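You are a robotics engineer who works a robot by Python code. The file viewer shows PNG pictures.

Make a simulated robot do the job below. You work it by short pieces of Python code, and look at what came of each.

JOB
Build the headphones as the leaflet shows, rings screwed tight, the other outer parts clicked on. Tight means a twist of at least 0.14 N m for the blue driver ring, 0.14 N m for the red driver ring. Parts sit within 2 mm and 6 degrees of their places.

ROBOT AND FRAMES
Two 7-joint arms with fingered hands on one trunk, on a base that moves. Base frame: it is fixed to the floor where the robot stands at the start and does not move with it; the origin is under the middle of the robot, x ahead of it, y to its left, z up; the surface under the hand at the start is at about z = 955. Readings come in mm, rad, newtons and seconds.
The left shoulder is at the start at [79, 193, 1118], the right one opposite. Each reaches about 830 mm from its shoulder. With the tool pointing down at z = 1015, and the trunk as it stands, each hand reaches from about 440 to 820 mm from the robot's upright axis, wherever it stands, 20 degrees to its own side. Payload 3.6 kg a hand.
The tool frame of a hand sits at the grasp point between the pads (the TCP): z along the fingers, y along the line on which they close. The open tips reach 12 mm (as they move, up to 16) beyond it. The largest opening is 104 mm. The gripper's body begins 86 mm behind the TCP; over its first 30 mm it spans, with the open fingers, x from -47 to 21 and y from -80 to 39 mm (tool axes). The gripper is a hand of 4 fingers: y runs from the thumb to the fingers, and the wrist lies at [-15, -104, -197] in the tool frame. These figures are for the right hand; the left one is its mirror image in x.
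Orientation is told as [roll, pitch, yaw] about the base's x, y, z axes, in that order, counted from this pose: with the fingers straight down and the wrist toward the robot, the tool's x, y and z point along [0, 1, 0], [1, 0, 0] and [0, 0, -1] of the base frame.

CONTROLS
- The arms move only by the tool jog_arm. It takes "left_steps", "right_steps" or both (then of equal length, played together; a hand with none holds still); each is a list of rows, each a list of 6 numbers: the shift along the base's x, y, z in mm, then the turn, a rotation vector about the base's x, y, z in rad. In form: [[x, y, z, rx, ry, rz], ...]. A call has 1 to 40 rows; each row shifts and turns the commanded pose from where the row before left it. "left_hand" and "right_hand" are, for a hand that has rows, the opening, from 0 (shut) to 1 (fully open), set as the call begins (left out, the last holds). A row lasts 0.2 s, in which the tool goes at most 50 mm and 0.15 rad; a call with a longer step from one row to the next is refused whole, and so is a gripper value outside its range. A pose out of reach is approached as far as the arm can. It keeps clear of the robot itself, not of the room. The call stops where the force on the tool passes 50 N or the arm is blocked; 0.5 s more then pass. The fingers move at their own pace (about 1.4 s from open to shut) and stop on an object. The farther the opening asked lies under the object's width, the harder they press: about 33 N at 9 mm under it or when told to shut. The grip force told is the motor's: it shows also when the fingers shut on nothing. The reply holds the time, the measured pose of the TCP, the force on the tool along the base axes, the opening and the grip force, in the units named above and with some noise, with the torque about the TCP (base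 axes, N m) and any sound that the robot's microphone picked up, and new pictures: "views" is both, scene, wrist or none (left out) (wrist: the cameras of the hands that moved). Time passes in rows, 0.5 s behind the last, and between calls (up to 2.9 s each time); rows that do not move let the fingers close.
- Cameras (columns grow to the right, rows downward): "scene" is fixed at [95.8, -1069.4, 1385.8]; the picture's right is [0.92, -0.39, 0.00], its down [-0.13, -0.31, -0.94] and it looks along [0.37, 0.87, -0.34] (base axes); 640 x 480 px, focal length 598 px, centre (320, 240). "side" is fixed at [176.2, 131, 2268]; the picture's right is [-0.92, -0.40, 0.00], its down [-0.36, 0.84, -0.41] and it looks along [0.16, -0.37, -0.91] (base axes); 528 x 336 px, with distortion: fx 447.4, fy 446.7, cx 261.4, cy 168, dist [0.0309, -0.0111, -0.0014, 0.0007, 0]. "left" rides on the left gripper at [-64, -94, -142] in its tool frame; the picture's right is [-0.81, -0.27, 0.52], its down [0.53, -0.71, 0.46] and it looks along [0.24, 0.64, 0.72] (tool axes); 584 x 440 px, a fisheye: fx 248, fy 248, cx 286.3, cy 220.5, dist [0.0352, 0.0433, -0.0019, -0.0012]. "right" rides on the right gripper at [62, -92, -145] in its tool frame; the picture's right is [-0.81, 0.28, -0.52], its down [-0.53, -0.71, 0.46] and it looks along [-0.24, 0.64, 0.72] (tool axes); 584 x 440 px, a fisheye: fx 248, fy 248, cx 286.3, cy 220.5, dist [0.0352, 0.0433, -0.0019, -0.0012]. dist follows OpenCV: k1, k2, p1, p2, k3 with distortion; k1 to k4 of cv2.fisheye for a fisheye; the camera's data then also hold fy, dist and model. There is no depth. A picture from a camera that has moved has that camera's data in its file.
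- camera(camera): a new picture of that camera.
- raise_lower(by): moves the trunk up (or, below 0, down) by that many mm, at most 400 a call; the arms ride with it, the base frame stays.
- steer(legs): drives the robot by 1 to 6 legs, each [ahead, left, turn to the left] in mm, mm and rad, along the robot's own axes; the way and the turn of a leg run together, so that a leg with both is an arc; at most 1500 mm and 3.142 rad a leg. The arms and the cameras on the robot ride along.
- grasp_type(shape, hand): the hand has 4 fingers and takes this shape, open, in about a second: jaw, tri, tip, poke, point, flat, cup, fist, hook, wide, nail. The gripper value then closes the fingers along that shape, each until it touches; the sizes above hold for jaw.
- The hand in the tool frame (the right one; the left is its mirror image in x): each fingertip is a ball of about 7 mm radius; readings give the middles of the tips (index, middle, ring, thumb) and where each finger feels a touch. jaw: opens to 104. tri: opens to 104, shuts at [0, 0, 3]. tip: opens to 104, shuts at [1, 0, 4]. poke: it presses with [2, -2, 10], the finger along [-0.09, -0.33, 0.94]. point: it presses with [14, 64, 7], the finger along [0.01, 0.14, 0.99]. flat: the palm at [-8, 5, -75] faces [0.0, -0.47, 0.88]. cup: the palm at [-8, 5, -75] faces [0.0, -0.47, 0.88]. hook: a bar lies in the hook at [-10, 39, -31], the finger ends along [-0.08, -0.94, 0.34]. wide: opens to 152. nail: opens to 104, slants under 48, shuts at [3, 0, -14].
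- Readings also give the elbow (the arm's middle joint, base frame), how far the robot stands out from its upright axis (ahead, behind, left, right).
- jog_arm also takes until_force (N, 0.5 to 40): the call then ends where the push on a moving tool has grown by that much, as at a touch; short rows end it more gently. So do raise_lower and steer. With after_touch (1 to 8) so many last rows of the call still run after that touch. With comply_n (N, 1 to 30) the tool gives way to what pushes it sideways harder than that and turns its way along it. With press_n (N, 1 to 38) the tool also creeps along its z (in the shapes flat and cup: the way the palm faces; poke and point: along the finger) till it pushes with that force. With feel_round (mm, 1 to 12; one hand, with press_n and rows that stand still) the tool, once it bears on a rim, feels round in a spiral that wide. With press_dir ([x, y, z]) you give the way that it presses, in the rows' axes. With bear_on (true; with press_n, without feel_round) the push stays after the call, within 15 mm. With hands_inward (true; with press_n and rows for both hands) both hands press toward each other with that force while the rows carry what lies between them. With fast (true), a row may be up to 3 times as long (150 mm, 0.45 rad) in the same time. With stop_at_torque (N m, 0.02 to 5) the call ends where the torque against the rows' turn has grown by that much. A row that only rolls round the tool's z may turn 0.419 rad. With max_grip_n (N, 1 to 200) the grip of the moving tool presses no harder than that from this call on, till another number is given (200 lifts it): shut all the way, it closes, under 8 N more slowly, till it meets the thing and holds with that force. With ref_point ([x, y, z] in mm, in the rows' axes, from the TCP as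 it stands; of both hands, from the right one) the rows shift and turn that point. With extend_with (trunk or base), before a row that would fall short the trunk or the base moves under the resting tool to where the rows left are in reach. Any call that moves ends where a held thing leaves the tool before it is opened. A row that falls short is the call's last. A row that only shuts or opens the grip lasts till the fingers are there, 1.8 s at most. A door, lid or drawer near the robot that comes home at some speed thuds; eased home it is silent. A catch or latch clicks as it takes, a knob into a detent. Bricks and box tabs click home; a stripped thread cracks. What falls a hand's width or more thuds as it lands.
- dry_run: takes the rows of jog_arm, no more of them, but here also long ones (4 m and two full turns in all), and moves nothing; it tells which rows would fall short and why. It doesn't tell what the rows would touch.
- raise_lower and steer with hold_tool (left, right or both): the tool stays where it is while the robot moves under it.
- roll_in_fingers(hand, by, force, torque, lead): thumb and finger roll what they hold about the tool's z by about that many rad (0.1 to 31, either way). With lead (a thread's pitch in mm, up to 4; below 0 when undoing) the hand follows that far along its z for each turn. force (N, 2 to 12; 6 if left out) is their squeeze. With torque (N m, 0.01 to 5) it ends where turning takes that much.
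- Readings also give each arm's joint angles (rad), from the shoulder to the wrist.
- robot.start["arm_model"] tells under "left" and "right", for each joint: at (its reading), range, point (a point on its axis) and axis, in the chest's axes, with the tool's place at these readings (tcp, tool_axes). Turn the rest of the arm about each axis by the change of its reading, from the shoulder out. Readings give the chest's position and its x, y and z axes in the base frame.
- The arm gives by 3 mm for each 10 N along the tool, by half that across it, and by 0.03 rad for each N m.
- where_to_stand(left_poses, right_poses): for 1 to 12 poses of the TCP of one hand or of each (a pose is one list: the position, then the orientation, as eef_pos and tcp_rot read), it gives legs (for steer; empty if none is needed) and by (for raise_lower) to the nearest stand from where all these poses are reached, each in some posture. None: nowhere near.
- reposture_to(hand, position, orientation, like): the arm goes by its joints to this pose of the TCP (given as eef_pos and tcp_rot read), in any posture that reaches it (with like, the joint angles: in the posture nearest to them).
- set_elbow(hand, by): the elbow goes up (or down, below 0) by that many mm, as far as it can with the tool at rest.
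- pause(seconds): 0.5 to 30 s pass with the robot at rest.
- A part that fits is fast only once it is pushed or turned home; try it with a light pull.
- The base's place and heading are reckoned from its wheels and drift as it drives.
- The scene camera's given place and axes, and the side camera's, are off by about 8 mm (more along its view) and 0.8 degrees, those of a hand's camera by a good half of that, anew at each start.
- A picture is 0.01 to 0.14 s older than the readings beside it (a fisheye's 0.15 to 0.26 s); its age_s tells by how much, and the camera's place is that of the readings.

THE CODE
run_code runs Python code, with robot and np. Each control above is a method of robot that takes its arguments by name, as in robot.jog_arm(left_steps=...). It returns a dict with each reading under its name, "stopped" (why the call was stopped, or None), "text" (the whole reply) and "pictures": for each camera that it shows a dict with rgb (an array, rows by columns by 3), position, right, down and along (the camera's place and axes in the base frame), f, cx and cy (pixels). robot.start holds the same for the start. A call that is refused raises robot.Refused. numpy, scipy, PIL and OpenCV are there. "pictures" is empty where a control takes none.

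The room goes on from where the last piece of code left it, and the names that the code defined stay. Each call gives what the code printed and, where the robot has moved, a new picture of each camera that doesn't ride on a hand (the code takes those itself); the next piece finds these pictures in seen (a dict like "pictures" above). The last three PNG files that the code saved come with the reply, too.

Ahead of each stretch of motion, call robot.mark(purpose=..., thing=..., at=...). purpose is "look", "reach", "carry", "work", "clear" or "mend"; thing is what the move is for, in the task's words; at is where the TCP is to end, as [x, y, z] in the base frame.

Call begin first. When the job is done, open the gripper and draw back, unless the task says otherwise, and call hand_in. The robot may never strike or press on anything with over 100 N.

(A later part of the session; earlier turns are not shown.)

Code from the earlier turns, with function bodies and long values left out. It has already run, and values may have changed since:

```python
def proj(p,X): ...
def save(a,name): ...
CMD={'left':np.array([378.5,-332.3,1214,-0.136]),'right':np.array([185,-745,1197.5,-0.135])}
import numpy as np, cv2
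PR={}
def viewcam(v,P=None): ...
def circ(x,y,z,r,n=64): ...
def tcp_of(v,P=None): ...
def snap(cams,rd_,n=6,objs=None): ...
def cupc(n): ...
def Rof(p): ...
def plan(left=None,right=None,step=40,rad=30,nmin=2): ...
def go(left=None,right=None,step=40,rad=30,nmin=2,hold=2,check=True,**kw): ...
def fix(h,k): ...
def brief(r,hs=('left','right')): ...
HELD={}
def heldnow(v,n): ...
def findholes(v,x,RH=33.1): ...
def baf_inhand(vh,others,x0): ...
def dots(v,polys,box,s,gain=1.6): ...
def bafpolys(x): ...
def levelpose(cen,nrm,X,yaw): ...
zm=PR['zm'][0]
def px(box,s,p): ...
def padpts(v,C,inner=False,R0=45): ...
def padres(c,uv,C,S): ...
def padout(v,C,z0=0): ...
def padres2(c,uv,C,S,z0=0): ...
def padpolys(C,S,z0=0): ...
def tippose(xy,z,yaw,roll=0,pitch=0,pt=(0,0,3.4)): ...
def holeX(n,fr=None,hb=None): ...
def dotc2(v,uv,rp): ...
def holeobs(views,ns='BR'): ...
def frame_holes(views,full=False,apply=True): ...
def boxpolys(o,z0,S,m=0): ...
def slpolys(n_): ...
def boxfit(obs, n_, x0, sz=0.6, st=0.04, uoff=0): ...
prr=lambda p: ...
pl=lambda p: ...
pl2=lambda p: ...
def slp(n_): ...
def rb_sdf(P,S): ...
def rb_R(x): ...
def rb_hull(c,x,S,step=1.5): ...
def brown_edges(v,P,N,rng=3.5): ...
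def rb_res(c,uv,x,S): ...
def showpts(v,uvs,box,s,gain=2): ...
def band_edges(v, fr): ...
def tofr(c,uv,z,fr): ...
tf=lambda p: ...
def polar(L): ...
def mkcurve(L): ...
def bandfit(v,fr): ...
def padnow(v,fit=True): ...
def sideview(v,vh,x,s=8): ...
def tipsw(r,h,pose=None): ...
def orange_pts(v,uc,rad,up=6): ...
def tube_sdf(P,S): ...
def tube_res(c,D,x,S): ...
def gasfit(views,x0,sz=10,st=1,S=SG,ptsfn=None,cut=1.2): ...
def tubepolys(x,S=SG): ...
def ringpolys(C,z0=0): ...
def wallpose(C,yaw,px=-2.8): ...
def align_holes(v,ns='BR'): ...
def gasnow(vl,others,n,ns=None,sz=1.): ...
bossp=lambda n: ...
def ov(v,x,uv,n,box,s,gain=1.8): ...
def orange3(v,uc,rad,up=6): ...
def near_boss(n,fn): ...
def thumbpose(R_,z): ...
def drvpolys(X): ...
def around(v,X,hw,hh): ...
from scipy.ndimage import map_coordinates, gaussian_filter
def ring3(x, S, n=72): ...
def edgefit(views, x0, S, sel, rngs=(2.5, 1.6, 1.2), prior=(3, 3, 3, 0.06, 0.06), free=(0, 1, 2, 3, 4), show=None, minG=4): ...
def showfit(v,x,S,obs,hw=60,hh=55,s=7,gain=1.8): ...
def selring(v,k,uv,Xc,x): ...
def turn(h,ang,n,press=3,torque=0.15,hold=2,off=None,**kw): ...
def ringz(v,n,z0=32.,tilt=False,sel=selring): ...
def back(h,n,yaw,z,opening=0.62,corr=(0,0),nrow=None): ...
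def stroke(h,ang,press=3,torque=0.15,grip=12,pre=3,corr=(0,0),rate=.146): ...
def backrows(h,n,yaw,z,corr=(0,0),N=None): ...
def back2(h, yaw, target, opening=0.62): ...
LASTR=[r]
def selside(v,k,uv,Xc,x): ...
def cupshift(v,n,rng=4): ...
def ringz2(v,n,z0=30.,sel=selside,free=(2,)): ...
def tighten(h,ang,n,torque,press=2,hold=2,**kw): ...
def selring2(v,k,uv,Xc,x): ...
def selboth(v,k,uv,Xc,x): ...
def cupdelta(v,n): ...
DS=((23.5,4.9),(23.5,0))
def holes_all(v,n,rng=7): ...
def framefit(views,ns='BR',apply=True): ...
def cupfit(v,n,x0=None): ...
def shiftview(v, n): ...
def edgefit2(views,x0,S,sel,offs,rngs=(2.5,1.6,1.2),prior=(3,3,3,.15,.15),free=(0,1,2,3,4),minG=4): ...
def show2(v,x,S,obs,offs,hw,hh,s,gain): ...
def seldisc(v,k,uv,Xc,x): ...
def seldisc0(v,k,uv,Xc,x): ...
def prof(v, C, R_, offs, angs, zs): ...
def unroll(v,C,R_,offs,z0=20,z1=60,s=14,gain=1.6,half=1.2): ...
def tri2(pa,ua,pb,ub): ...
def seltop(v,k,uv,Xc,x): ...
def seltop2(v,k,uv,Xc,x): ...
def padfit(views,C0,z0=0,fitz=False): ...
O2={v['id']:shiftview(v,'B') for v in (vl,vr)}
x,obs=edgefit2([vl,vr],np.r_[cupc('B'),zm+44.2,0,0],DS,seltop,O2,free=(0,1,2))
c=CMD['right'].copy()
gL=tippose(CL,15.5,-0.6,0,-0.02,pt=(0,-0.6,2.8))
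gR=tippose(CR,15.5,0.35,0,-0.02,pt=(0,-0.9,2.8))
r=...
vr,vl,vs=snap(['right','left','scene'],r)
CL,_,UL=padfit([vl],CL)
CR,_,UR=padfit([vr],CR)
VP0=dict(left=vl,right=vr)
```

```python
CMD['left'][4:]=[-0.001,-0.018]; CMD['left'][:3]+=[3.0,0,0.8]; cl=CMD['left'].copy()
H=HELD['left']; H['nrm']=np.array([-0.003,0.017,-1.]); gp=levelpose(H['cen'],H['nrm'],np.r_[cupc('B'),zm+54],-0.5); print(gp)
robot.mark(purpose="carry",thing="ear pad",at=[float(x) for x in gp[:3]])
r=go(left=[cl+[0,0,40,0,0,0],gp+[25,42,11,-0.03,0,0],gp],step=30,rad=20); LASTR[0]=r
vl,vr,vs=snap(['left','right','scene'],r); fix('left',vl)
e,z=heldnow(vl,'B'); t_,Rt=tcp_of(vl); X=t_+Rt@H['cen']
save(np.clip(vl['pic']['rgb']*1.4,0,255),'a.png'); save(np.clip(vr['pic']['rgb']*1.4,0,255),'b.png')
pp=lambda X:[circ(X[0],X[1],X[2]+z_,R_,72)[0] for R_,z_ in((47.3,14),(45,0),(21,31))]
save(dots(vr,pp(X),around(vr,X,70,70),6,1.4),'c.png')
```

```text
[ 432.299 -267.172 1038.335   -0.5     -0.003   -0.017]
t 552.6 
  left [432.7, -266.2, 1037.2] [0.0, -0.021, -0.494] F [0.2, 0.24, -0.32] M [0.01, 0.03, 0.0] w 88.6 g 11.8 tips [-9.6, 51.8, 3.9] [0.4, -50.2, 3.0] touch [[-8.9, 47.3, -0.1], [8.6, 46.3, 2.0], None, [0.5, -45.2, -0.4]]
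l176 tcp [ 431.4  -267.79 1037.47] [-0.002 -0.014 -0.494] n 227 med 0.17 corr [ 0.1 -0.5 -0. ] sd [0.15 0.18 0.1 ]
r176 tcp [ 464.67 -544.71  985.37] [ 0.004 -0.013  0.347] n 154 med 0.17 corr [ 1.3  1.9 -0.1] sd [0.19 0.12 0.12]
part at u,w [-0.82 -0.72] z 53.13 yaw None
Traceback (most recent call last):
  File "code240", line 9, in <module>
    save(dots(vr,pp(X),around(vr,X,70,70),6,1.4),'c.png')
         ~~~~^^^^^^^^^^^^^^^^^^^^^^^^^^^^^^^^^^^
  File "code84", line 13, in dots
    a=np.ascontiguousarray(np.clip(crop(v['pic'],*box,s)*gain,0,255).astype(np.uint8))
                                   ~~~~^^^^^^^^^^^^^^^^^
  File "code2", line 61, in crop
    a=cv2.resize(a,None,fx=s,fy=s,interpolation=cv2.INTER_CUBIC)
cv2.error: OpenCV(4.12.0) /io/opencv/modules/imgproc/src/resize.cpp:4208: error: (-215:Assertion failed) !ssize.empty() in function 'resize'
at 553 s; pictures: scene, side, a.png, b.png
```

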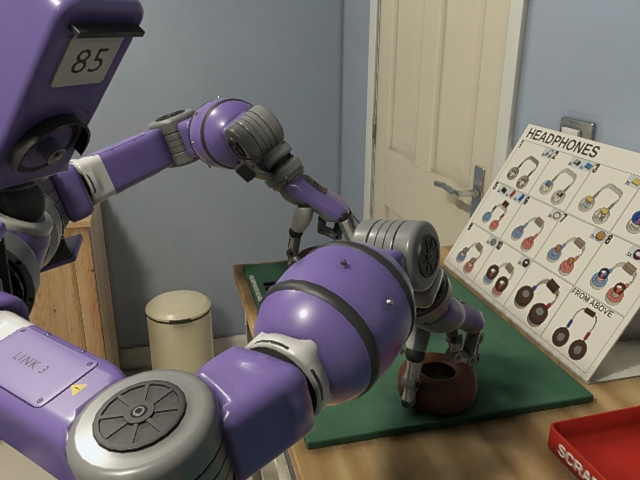

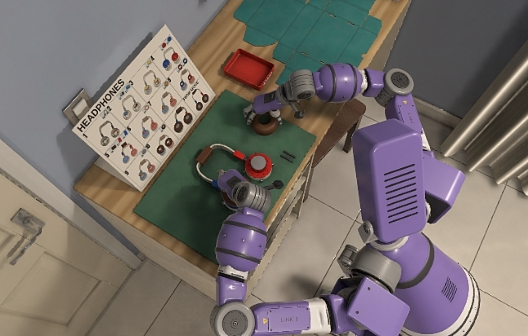

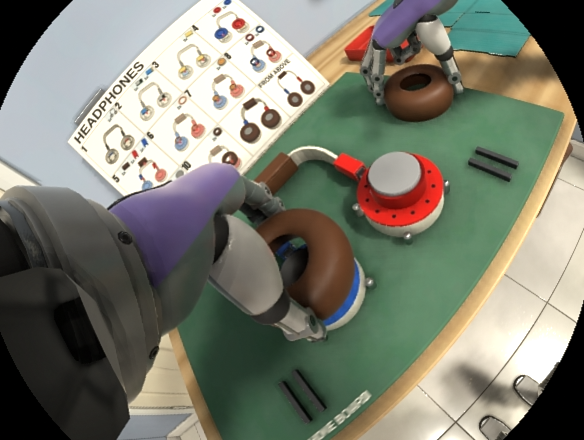

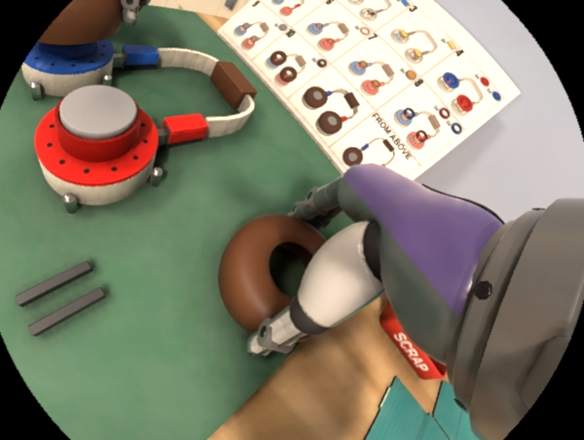

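```python
box=(215,185,395,365)
def holepts(v,C,z0):
    c=viewcam(v); im=gaussian_filter(v['pic']['rgb'][...,0].astype(float),.5); uc=proj(c,np.r_[C,zm+z0+31]); out=[]
    for a in np.arange(0,6.283,.1):
        d=np.array([np.cos(a),np.sin(a)]); q=None
        s=np.arange(15,45,.1); P=uc+s[:,None]*d; y=map_coordinates(im,P.T[::-1],order=1); g=y[10:]-y[:-10]; j=g.argmax()
        if g[j]>6 and y[j+10:j+40].mean()<150: out.append(P[j+5])
    return np.array(out)
U0=padout(VP0['left'],CL,0); H0=holepts(VP0['left'],CL,0)
a=showpts(VP0['left'],[U0,H0],box,5,1.6); b=showpts(vl,[U0,H0],box,5,1.6)
save(np.hstack([a,b]),'a.png')
o=shiftview(vl,'R'); pR,_,_=cupfit(vl,'R')
Cb=cupc('B')+o[:2]
save(dots(vl,[circ(*Cb,zm+26.6,42.2,90)[0],circ(*(cupc('R')+o[:2]),zm+26.6,42.2,90)[0],circ(*Cb,zm+49.1,23.5,60)[0]],(265,140,455,345),5,1.5),'b.png')
C1,z1,U=padfit([vl],X[:2],z0=X[2]-zm); print('pad-cup',C1-Cb)
```

```text
l176 cup off [-0.18  0.12] phase 0.002 8 0.03
pad [ 431.73 -269.42] z 53.13 n [40] med 0.04
pad-cup [-0.95  -0.786]
at 553 s; pictures: a.png, b.png
```

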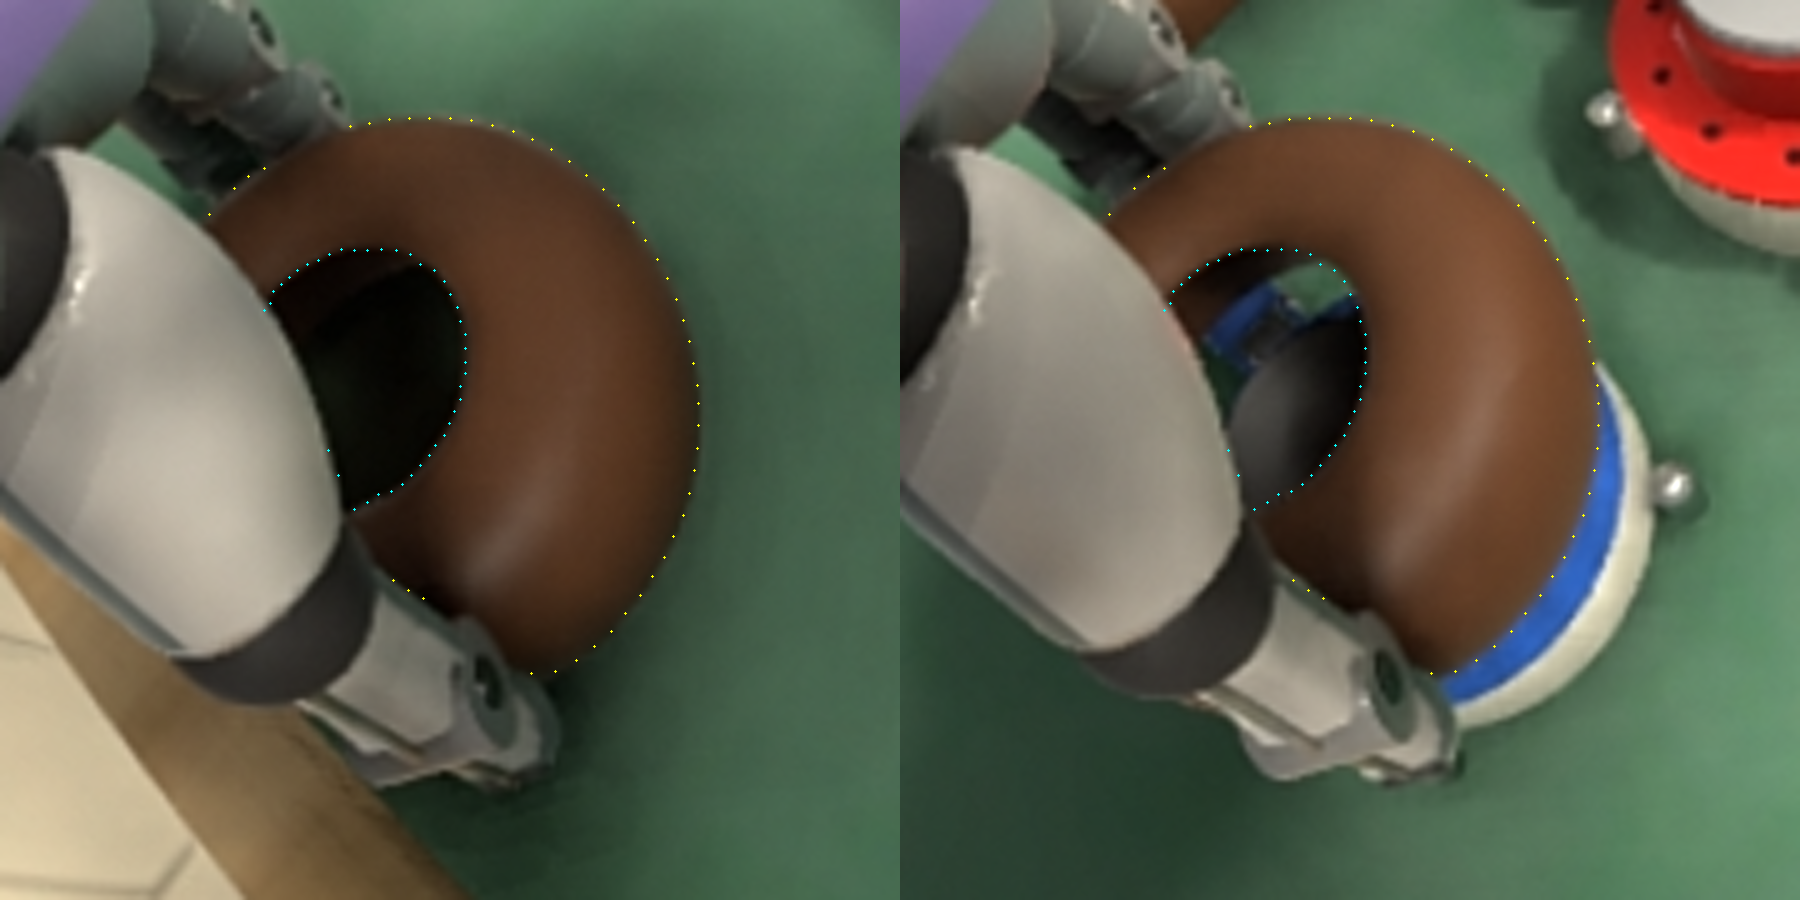

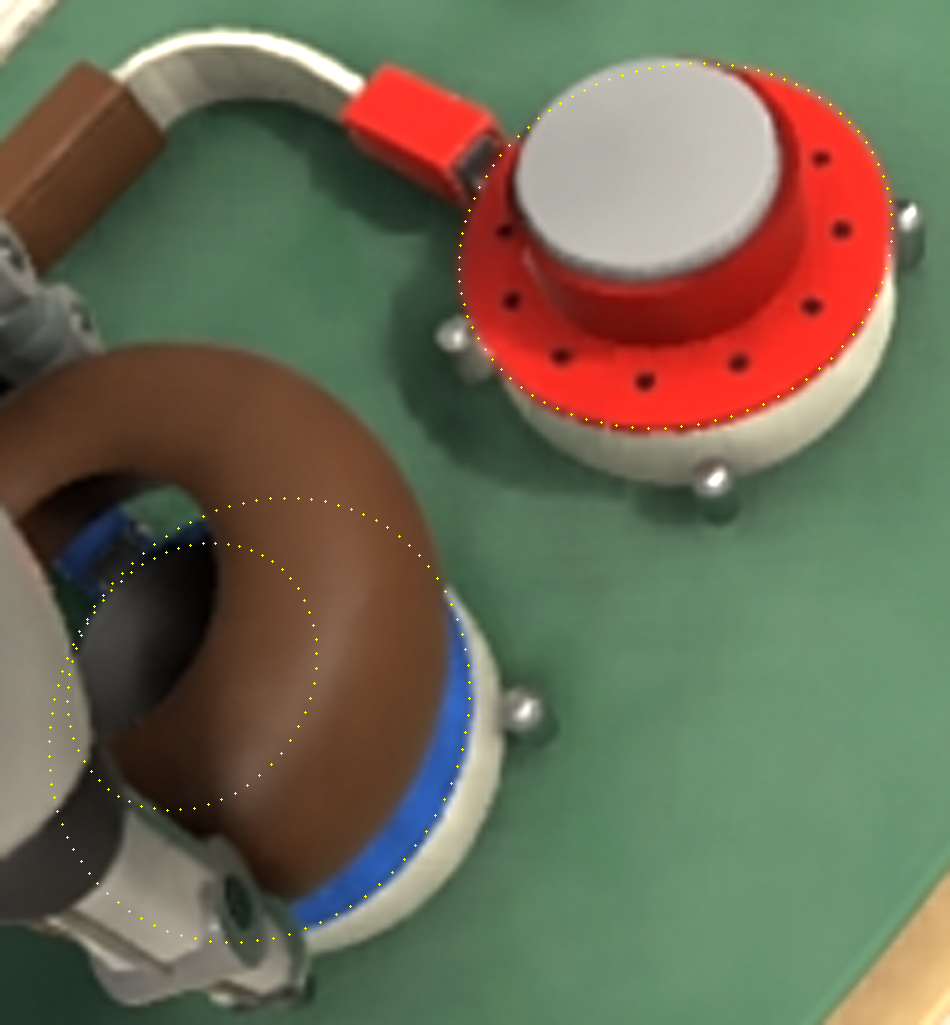

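```python
robot.mark(purpose="carry",thing="ear pad",at=[432.4,-267.0,1015.5])
ll=[[0.5,0.4,-2.5,0,0,0],[0.45,0.4,-4,0,0,0],[0,0,-4.8,0,0,0],[0,0,-4.8,0,0,0],[0,0,-3.6,0,0,0],[0,0,-2.0,0,0,0],[0]*6,[0]*6]
r=robot.jog_arm(left_steps=ll,until_force=3); brief(r,['left']); LASTR[0]=r
vl,vr=snap(['left','right'],r); fix('left',vl)
e,z=heldnow(vl,'B'); t_,Rt=tcp_of(vl); X=t_+Rt@H['cen']
o=shiftview(vl,'R'); Cb=cupc('B')+o[:2]; print('pad-cup',X[:2]-Cb)
save(showpts(vl,[U0,H0],box,5,1.6),'a.png')
o=shiftview(vr,'R')
save(dots(vr,pp(X+o)[:2]+[circ(*(cupc('B')+o[:2]),zm+26.6,42.2,90)[0]],(5,0,165,110),7,1.5),'b.png')
```

```text
t 554.4 
  left [434.5, -266.9, 1015.4] [0.0, -0.021, -0.494] F [-0.1, 0.11, -0.16] M [-0.01, 0.0, -0.02] w 85.8 g 12.1 tips [-9.6, 51.8, 3.9] [-1.3, -50.9, 3.0] touch [[-9.0, 46.6, 0.1], [9.0, 47.5, 3.1], None, [-1.1, -45.2, -0.1]]
l177 tcp [ 432.29 -266.92 1015.81] [-0.002 -0.018 -0.493] n 226 med 0.14 corr [-0.3 -0.4 -0.9] sd [0.13 0.16 0.09]
r177 tcp [ 464.63 -544.74  985.33] [ 0.004 -0.014  0.347] n 165 med 0.16 corr [ 1.2  1.8 -0.1] sd [0.18 0.12 0.12]
part at u,w [-0.01  0.26] z 31.48 yaw None
l177 cup off [-0.1   0.41] phase 0.002 8 0.04
pad-cup [ 0.131 -0.152]
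r177 cup off [1.48 1.58] phase -0.002 8 0.12
at 554 s; pictures: scene, side, a.png, b.png
```

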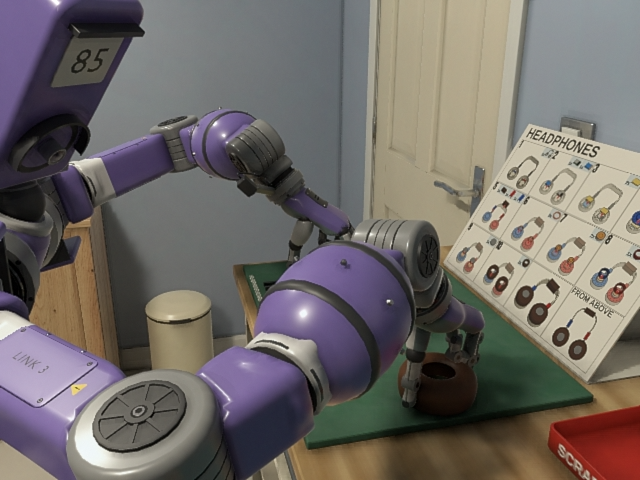

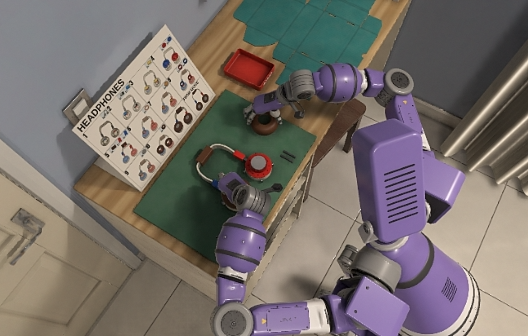

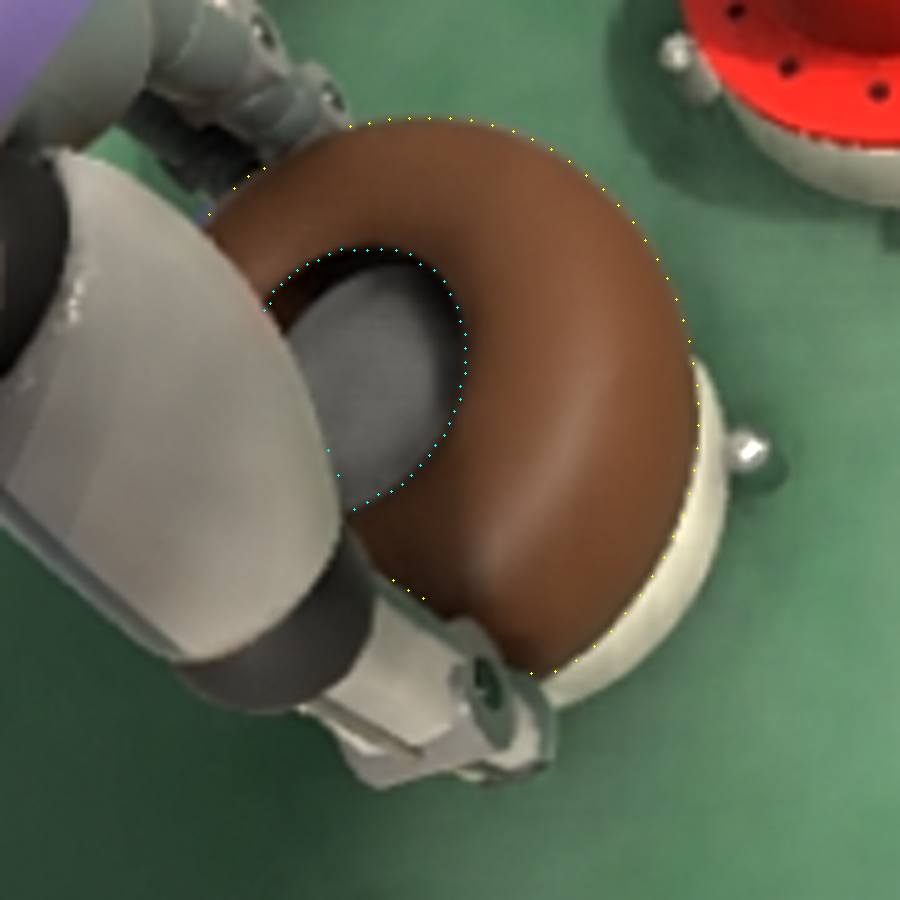

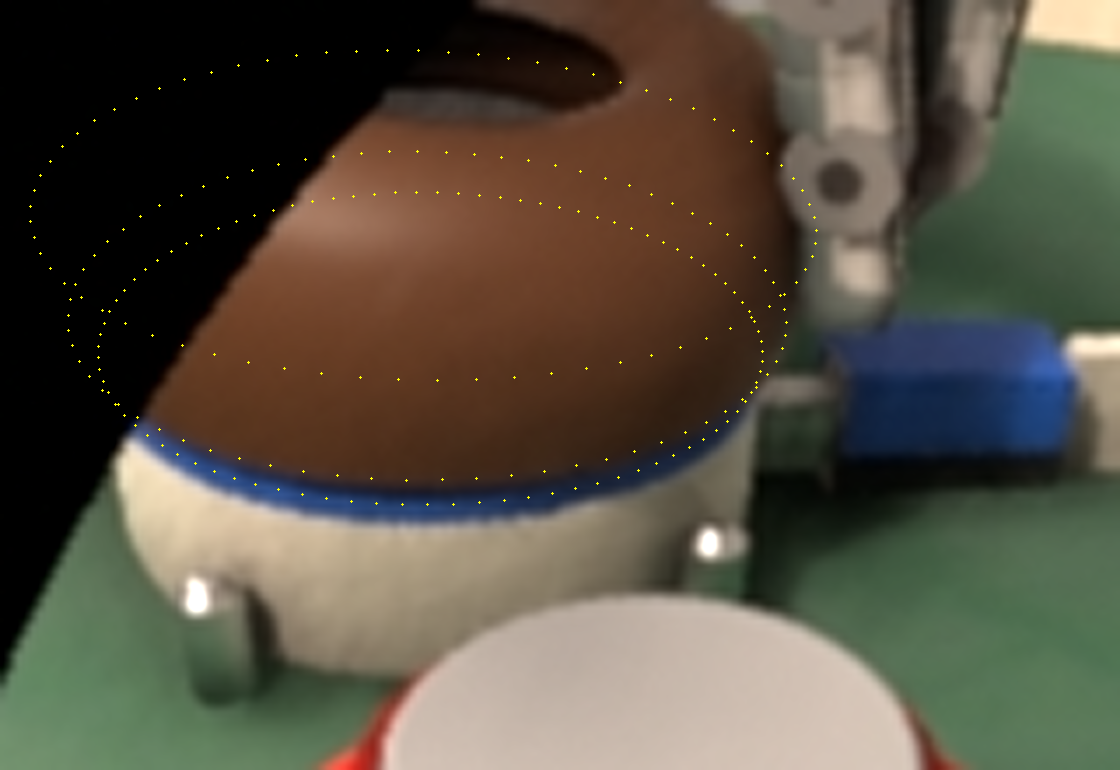

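```python
robot.mark(purpose="work",thing="ear pad",at=[432.3,-267.0,1009.0])
ll=[[0,0,-1.1,0,0,0]]*11+[[0]*6]
r=robot.jog_arm(left_steps=ll,until_force=5); brief(r,['left']); LASTR[0]=r
vl,vr=snap(['left','right'],r); fix('left',vl)
e,z=heldnow(vl,'B'); t_,Rt=tcp_of(vl); X=t_+Rt@H['cen']
o=shiftview(vl,'R'); Cb=cupc('B')+o[:2]; print('pad-cup',X[:2]-Cb)
save(showpts(vl,[U0,H0],box,5,1.6),'a.png')
o=shiftview(vr,'R')
save(dots(vr,pp(X+o)[:2]+[circ(*(cupc('B')+o[:2]),zm+26.6,42.2,90)[0]],(5,0,165,110),7,1.5),'b.png')
```

```text
t 557.0 heard: snap
  left [434.5, -266.1, 1006.4] [-0.002, -0.021, -0.494] F [1.0, -1.2, 3.1] M [0.05, 0.07, 0.02] w 89.2 g 12.3 tips [-9.2, 52.4, 5.6] [-0.4, -51.3, 3.4] touch [[-8.9, 47.4, -0.2], [9.4, 47.0, 3.4], None, [0.4, -45.8, 0.5]]
l178 tcp [ 432.46 -266.42 1005.77] [-0.004 -0.021 -0.493] n 229 med 0.12 corr [-0.3 -0.1  0.7] sd [0.11 0.15 0.08]
r178 tcp [ 464.56 -544.61  985.59] [ 0.003 -0.014  0.348] n 159 med 0.19 corr [ 1.2  1.8 -0. ] sd [0.19 0.12 0.12]
part at u,w [0.11 0.75] z 21.44 yaw None
l178 cup off [-0.2   0.91] phase 0.002 8 0.07
pad-cup [ 0.426 -0.186]
r178 cup off [1.47 1.64] phase -0.002 8 0.11
at 557 s; pictures: scene, side, a.png, b.png
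```

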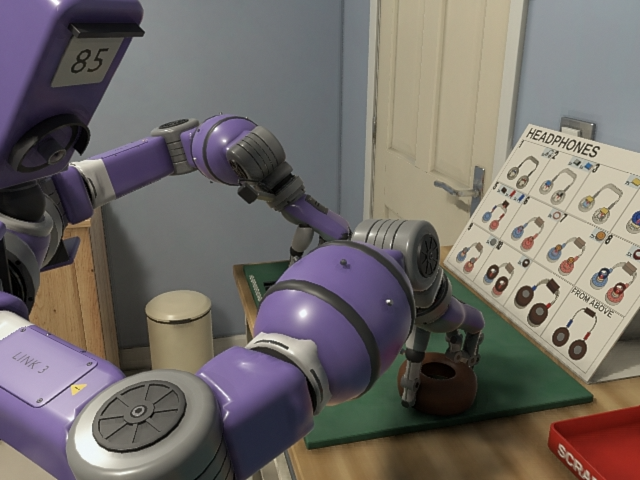

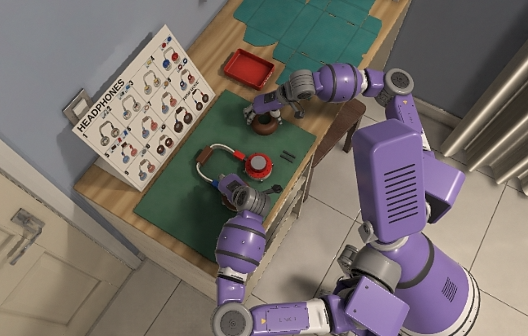

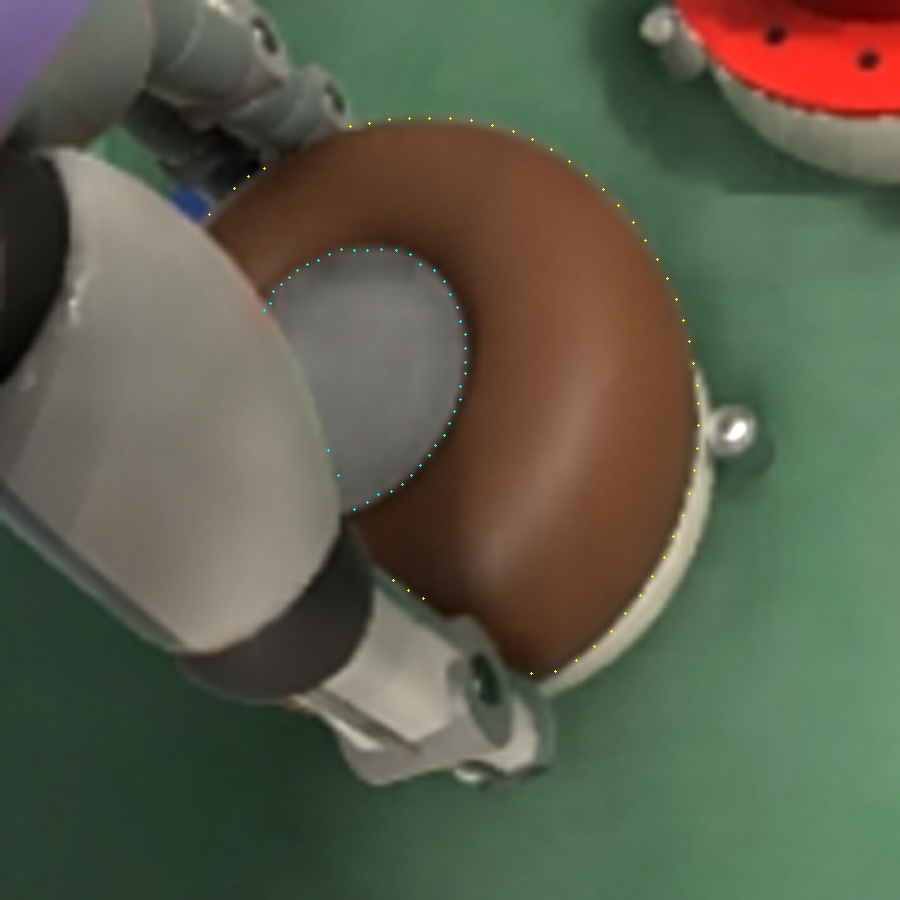

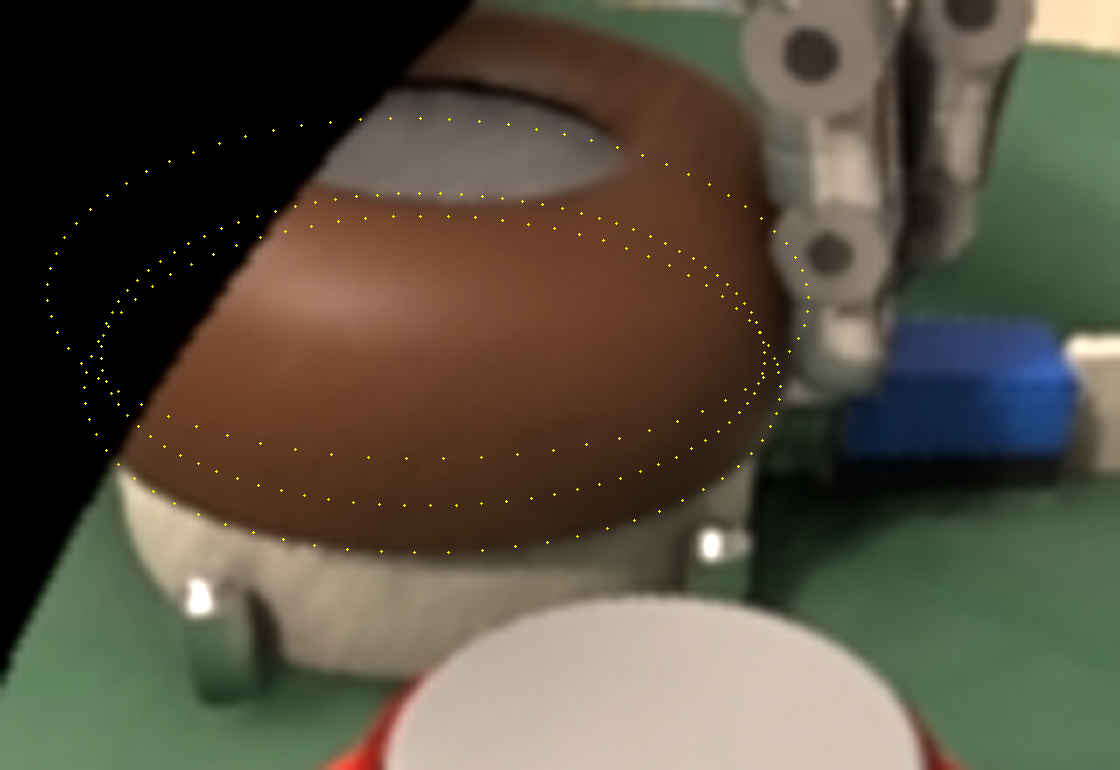

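```python
robot.mark(purpose="work",thing="ear pad",at=[432.4,-266.5,1008.5])
r=robot.jog_arm(left_steps=[[0,0,-1.1,0,0,0]]*3+[[0]*6]*2,until_force=9); brief(r,['left']); zp=r['left_eef_pos'][2]
up=1.0+0.55*r.get('left_mean force',r['left_wrist_force'])[2]+1.5; up=min(up,8); print('rise',up)
r=robot.jog_arm(left_steps=[[0,0,float(up/4),0,0,0]]*4+[[0]*6]*3); brief(r,['left']); LASTR[0]=r
vl,vr2=snap(['left','right'],r); fix('left',vl); heldnow(vl,'B')
save(np.vstack([dots(v,[],(5,20,165,110),7,1.5) for v in (vr,vr2)]),'b.png')
save(showpts(vl,[U0,H0],box,5,1.6),'a.png')
```

```text
t 558.2 
  left [433.6, -267.0, 1005.1] [-0.002, -0.025, -0.497] F [-0.36, 0.44, 7.05] M [-0.02, -0.02, -0.07] w 87.4 g 12.1 tips [-9.2, 52.4, 5.6] [-0.4, -51.3, 3.4] touch [[-9.2, 46.7, -1.2], [8.8, 47.0, 2.8], None, [0.9, -46.8, -0.8]]
rise 6.3775
t 559.9 
  left [433.6, -266.0, 1007.2] [-0.001, -0.018, -0.497] F [0.07, 0.04, -1.3] M [0.03, 0.1, -0.04] w 88.1 g 12.2 tips [-9.6, 52.5, 3.6] [-0.4, -51.3, 3.4] touch [[-9.3, 47.1, 0.3], [9.2, 47.6, 2.6], None, [0.2, -45.8, 0.2]]
l179 tcp [ 432.37 -266.76 1006.76] [-0.003 -0.019 -0.495] n 233 med 0.16 corr [-0.3  1.2 -0.4] sd [0.12 0.15 0.08]
r179 tcp [ 464.52 -544.71  985.63] [ 0.004 -0.014  0.347] n 161 med 0.18 corr [ 1.2  1.9 -0.1] sd [0.24 0.12 0.13]
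part at u,w [0.05 0.42] z 22.43 yaw None
at 560 s; pictures: scene, side, b.png, a.png
```

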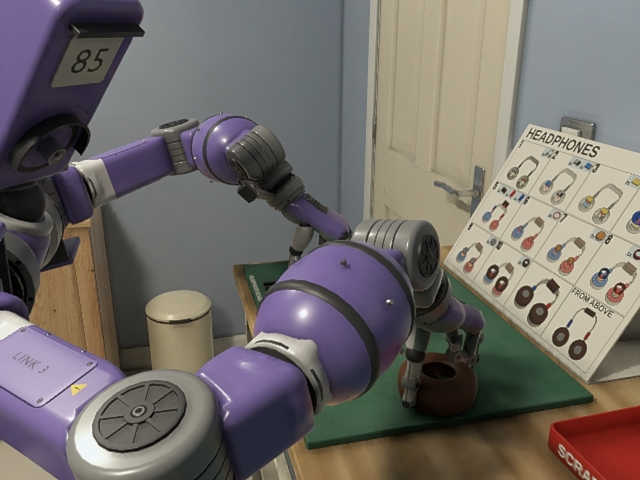

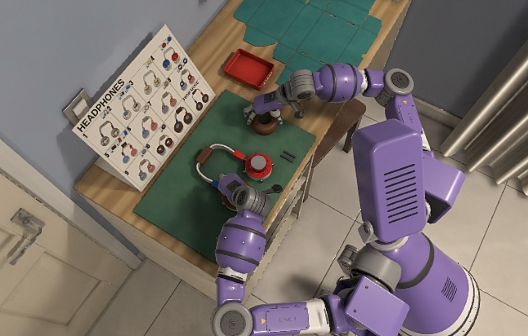

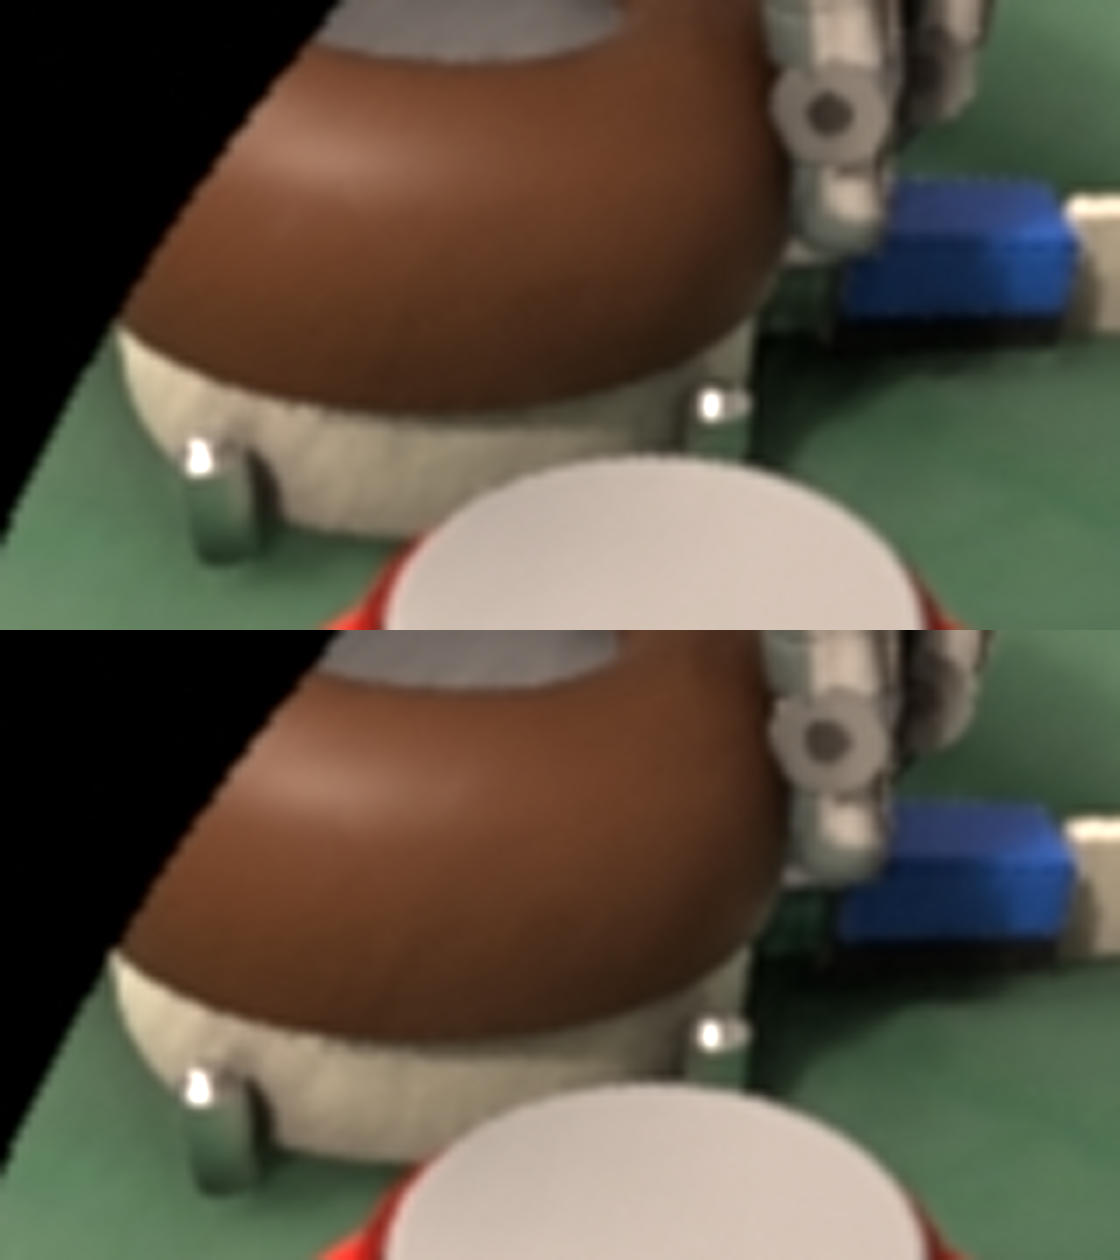

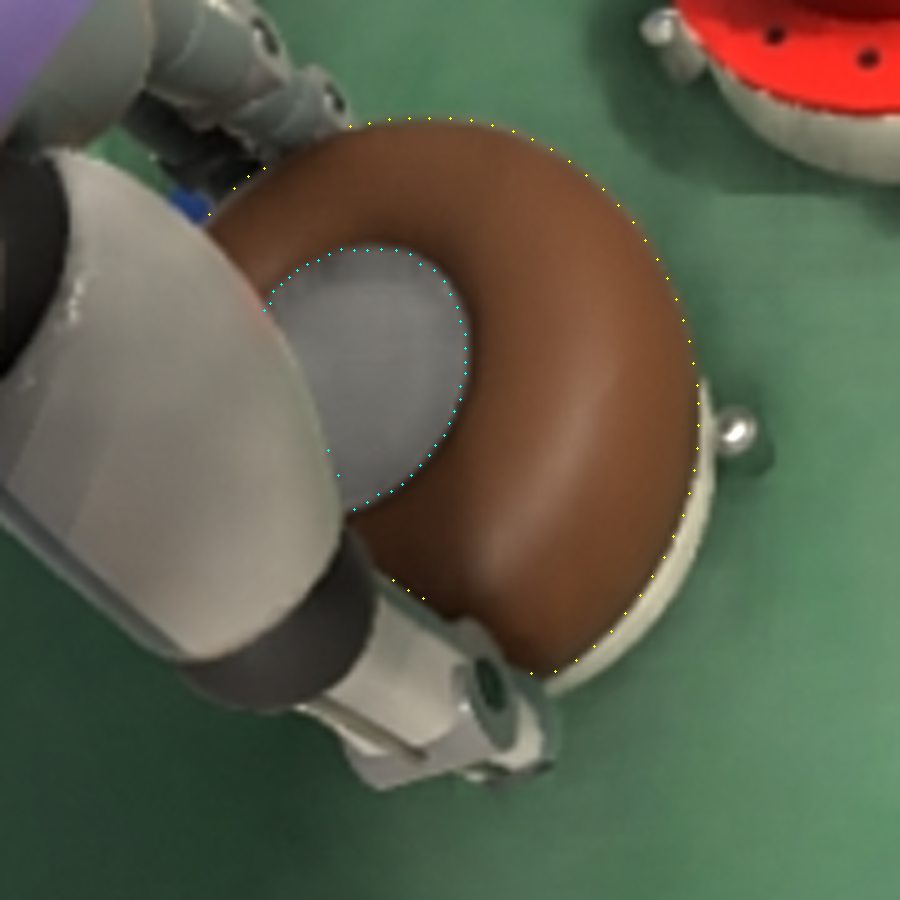

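```python
vr=vr2; fix('right',vr); CMD['right'][:2]-=[1.3,1.5]; CMD['right'][3:]=[0.352,0.001,-0.02]; c=CMD['right'].copy()
CMD['left'][4:]=[0,-0.02]; CMD['left'][2]-=1.0; cl=CMD['left'].copy()
H=HELD['right']; H['nrm']=np.array([0.002,0.018,-1.]); gp=levelpose(H['cen'],H['nrm'],np.r_[cupc('R'),zm+54],0.3); print(gp)
wl=[cl+[0,0,52,0,0,0],np.r_[455,-150,zm+105,-0.55,0,-.02],np.r_[462,-115,zm+105,-0.55,0,-.02]]
wr=[c+[0,0,42,0,0,0],gp+[14,-48,11,0.01,0,0],gp]
rows,ends=plan(wl,wr,30,18,2)
rows['left_steps']=[[0,0,-1.0,0,0,0],[0]*6,[0]*6]+list(rows['left_steps'])+[[0]*6]*2
rows['right_steps']=[[0]*6]*3+list(rows['right_steps'])+[[0]*6]*2
tx=robot.dry_run(**rows)['text'].split('\n')[0]; print(tx); assert 'every row' in tx
robot.mark(purpose="carry",thing="second ear pad",at=[float(x) for x in gp[:3]])
r=robot.jog_arm(**rows,left_hand=1.0); brief(r); LASTR[0]=r
for h in ends: CMD[h]=ends[h].copy()
vr,vl,vs=snap(['right','left','scene'],r)
if not r['stopped']:
    e,z=heldnow(vr,'R'); t_,Rt=tcp_of(vr); X=t_+Rt@H['cen']
    boxr=(190,185,370,365); U0r=padout(VP0['right'],CR,0); H0r=holepts(VP0['right'],CR,0)
    save(np.hstack([showpts(v,[U0r,H0r],boxr,5,1.4) for v in (VP0['right'],vr)]),'a.png')
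    save(dots(vr,[circ(*cupc('R'),zm+26.6,42.2,90)[0],circ(*cupc('R'),zm+49.1,23.5,60)[0]],(170,200,340,380),5,1.5),'b.png')
    save(dots(vl,pp(X)+[circ(*cupc('R'),zm+26.6,42.2,90)[0]],around(vl,X,60,55),8,1.5),'c.png')
```

```text
[ 413.745 -387.375 1039.336    0.3      0.002   -0.018]
every row is in reach
t 567.9 
  left [461.9, -115.6, 1072.3] [-0.007, -0.017, -0.548] F [-0.09, 0.2, -0.42] M [0.0, 0.02, -0.01] w 97.6 g 0.2 tips [-9.0, 56.9, 2.7] [0.2, -59.9, 0.9] touch None
  right [413.0, -386.8, 1038.7] [0.0, -0.016, 0.304] F [-0.1, 0.5, -0.26] M [0.03, 0.01, 0.01] w 92.6 g 11.9 tips [8.1, 49.3, 5.1] [-0.3, -52.6, 3.0] touch [[8.6, 44.8, -1.5], [-9.1, 44.9, 4.6], None, [0.3, -46.7, -1.9]]
r180 tcp [ 413.85 -384.58 1035.84] [-0.    -0.016  0.301] n 194 med 0.16 corr [ 0.5  3.3 -2. ] sd [0.2  0.18 0.14]
l180 tcp [ 463.04 -115.77 1071.75] [-0.01  -0.005 -0.548] n 286 med 0.16 corr [ 1.3  0.2 -0.6] sd [0.11 0.17 0.22]
part at u,w [-0.35  2.72] z 50.5 yaw None
at 571 s; pictures: scene, side, a.png, b.png, c.png
```

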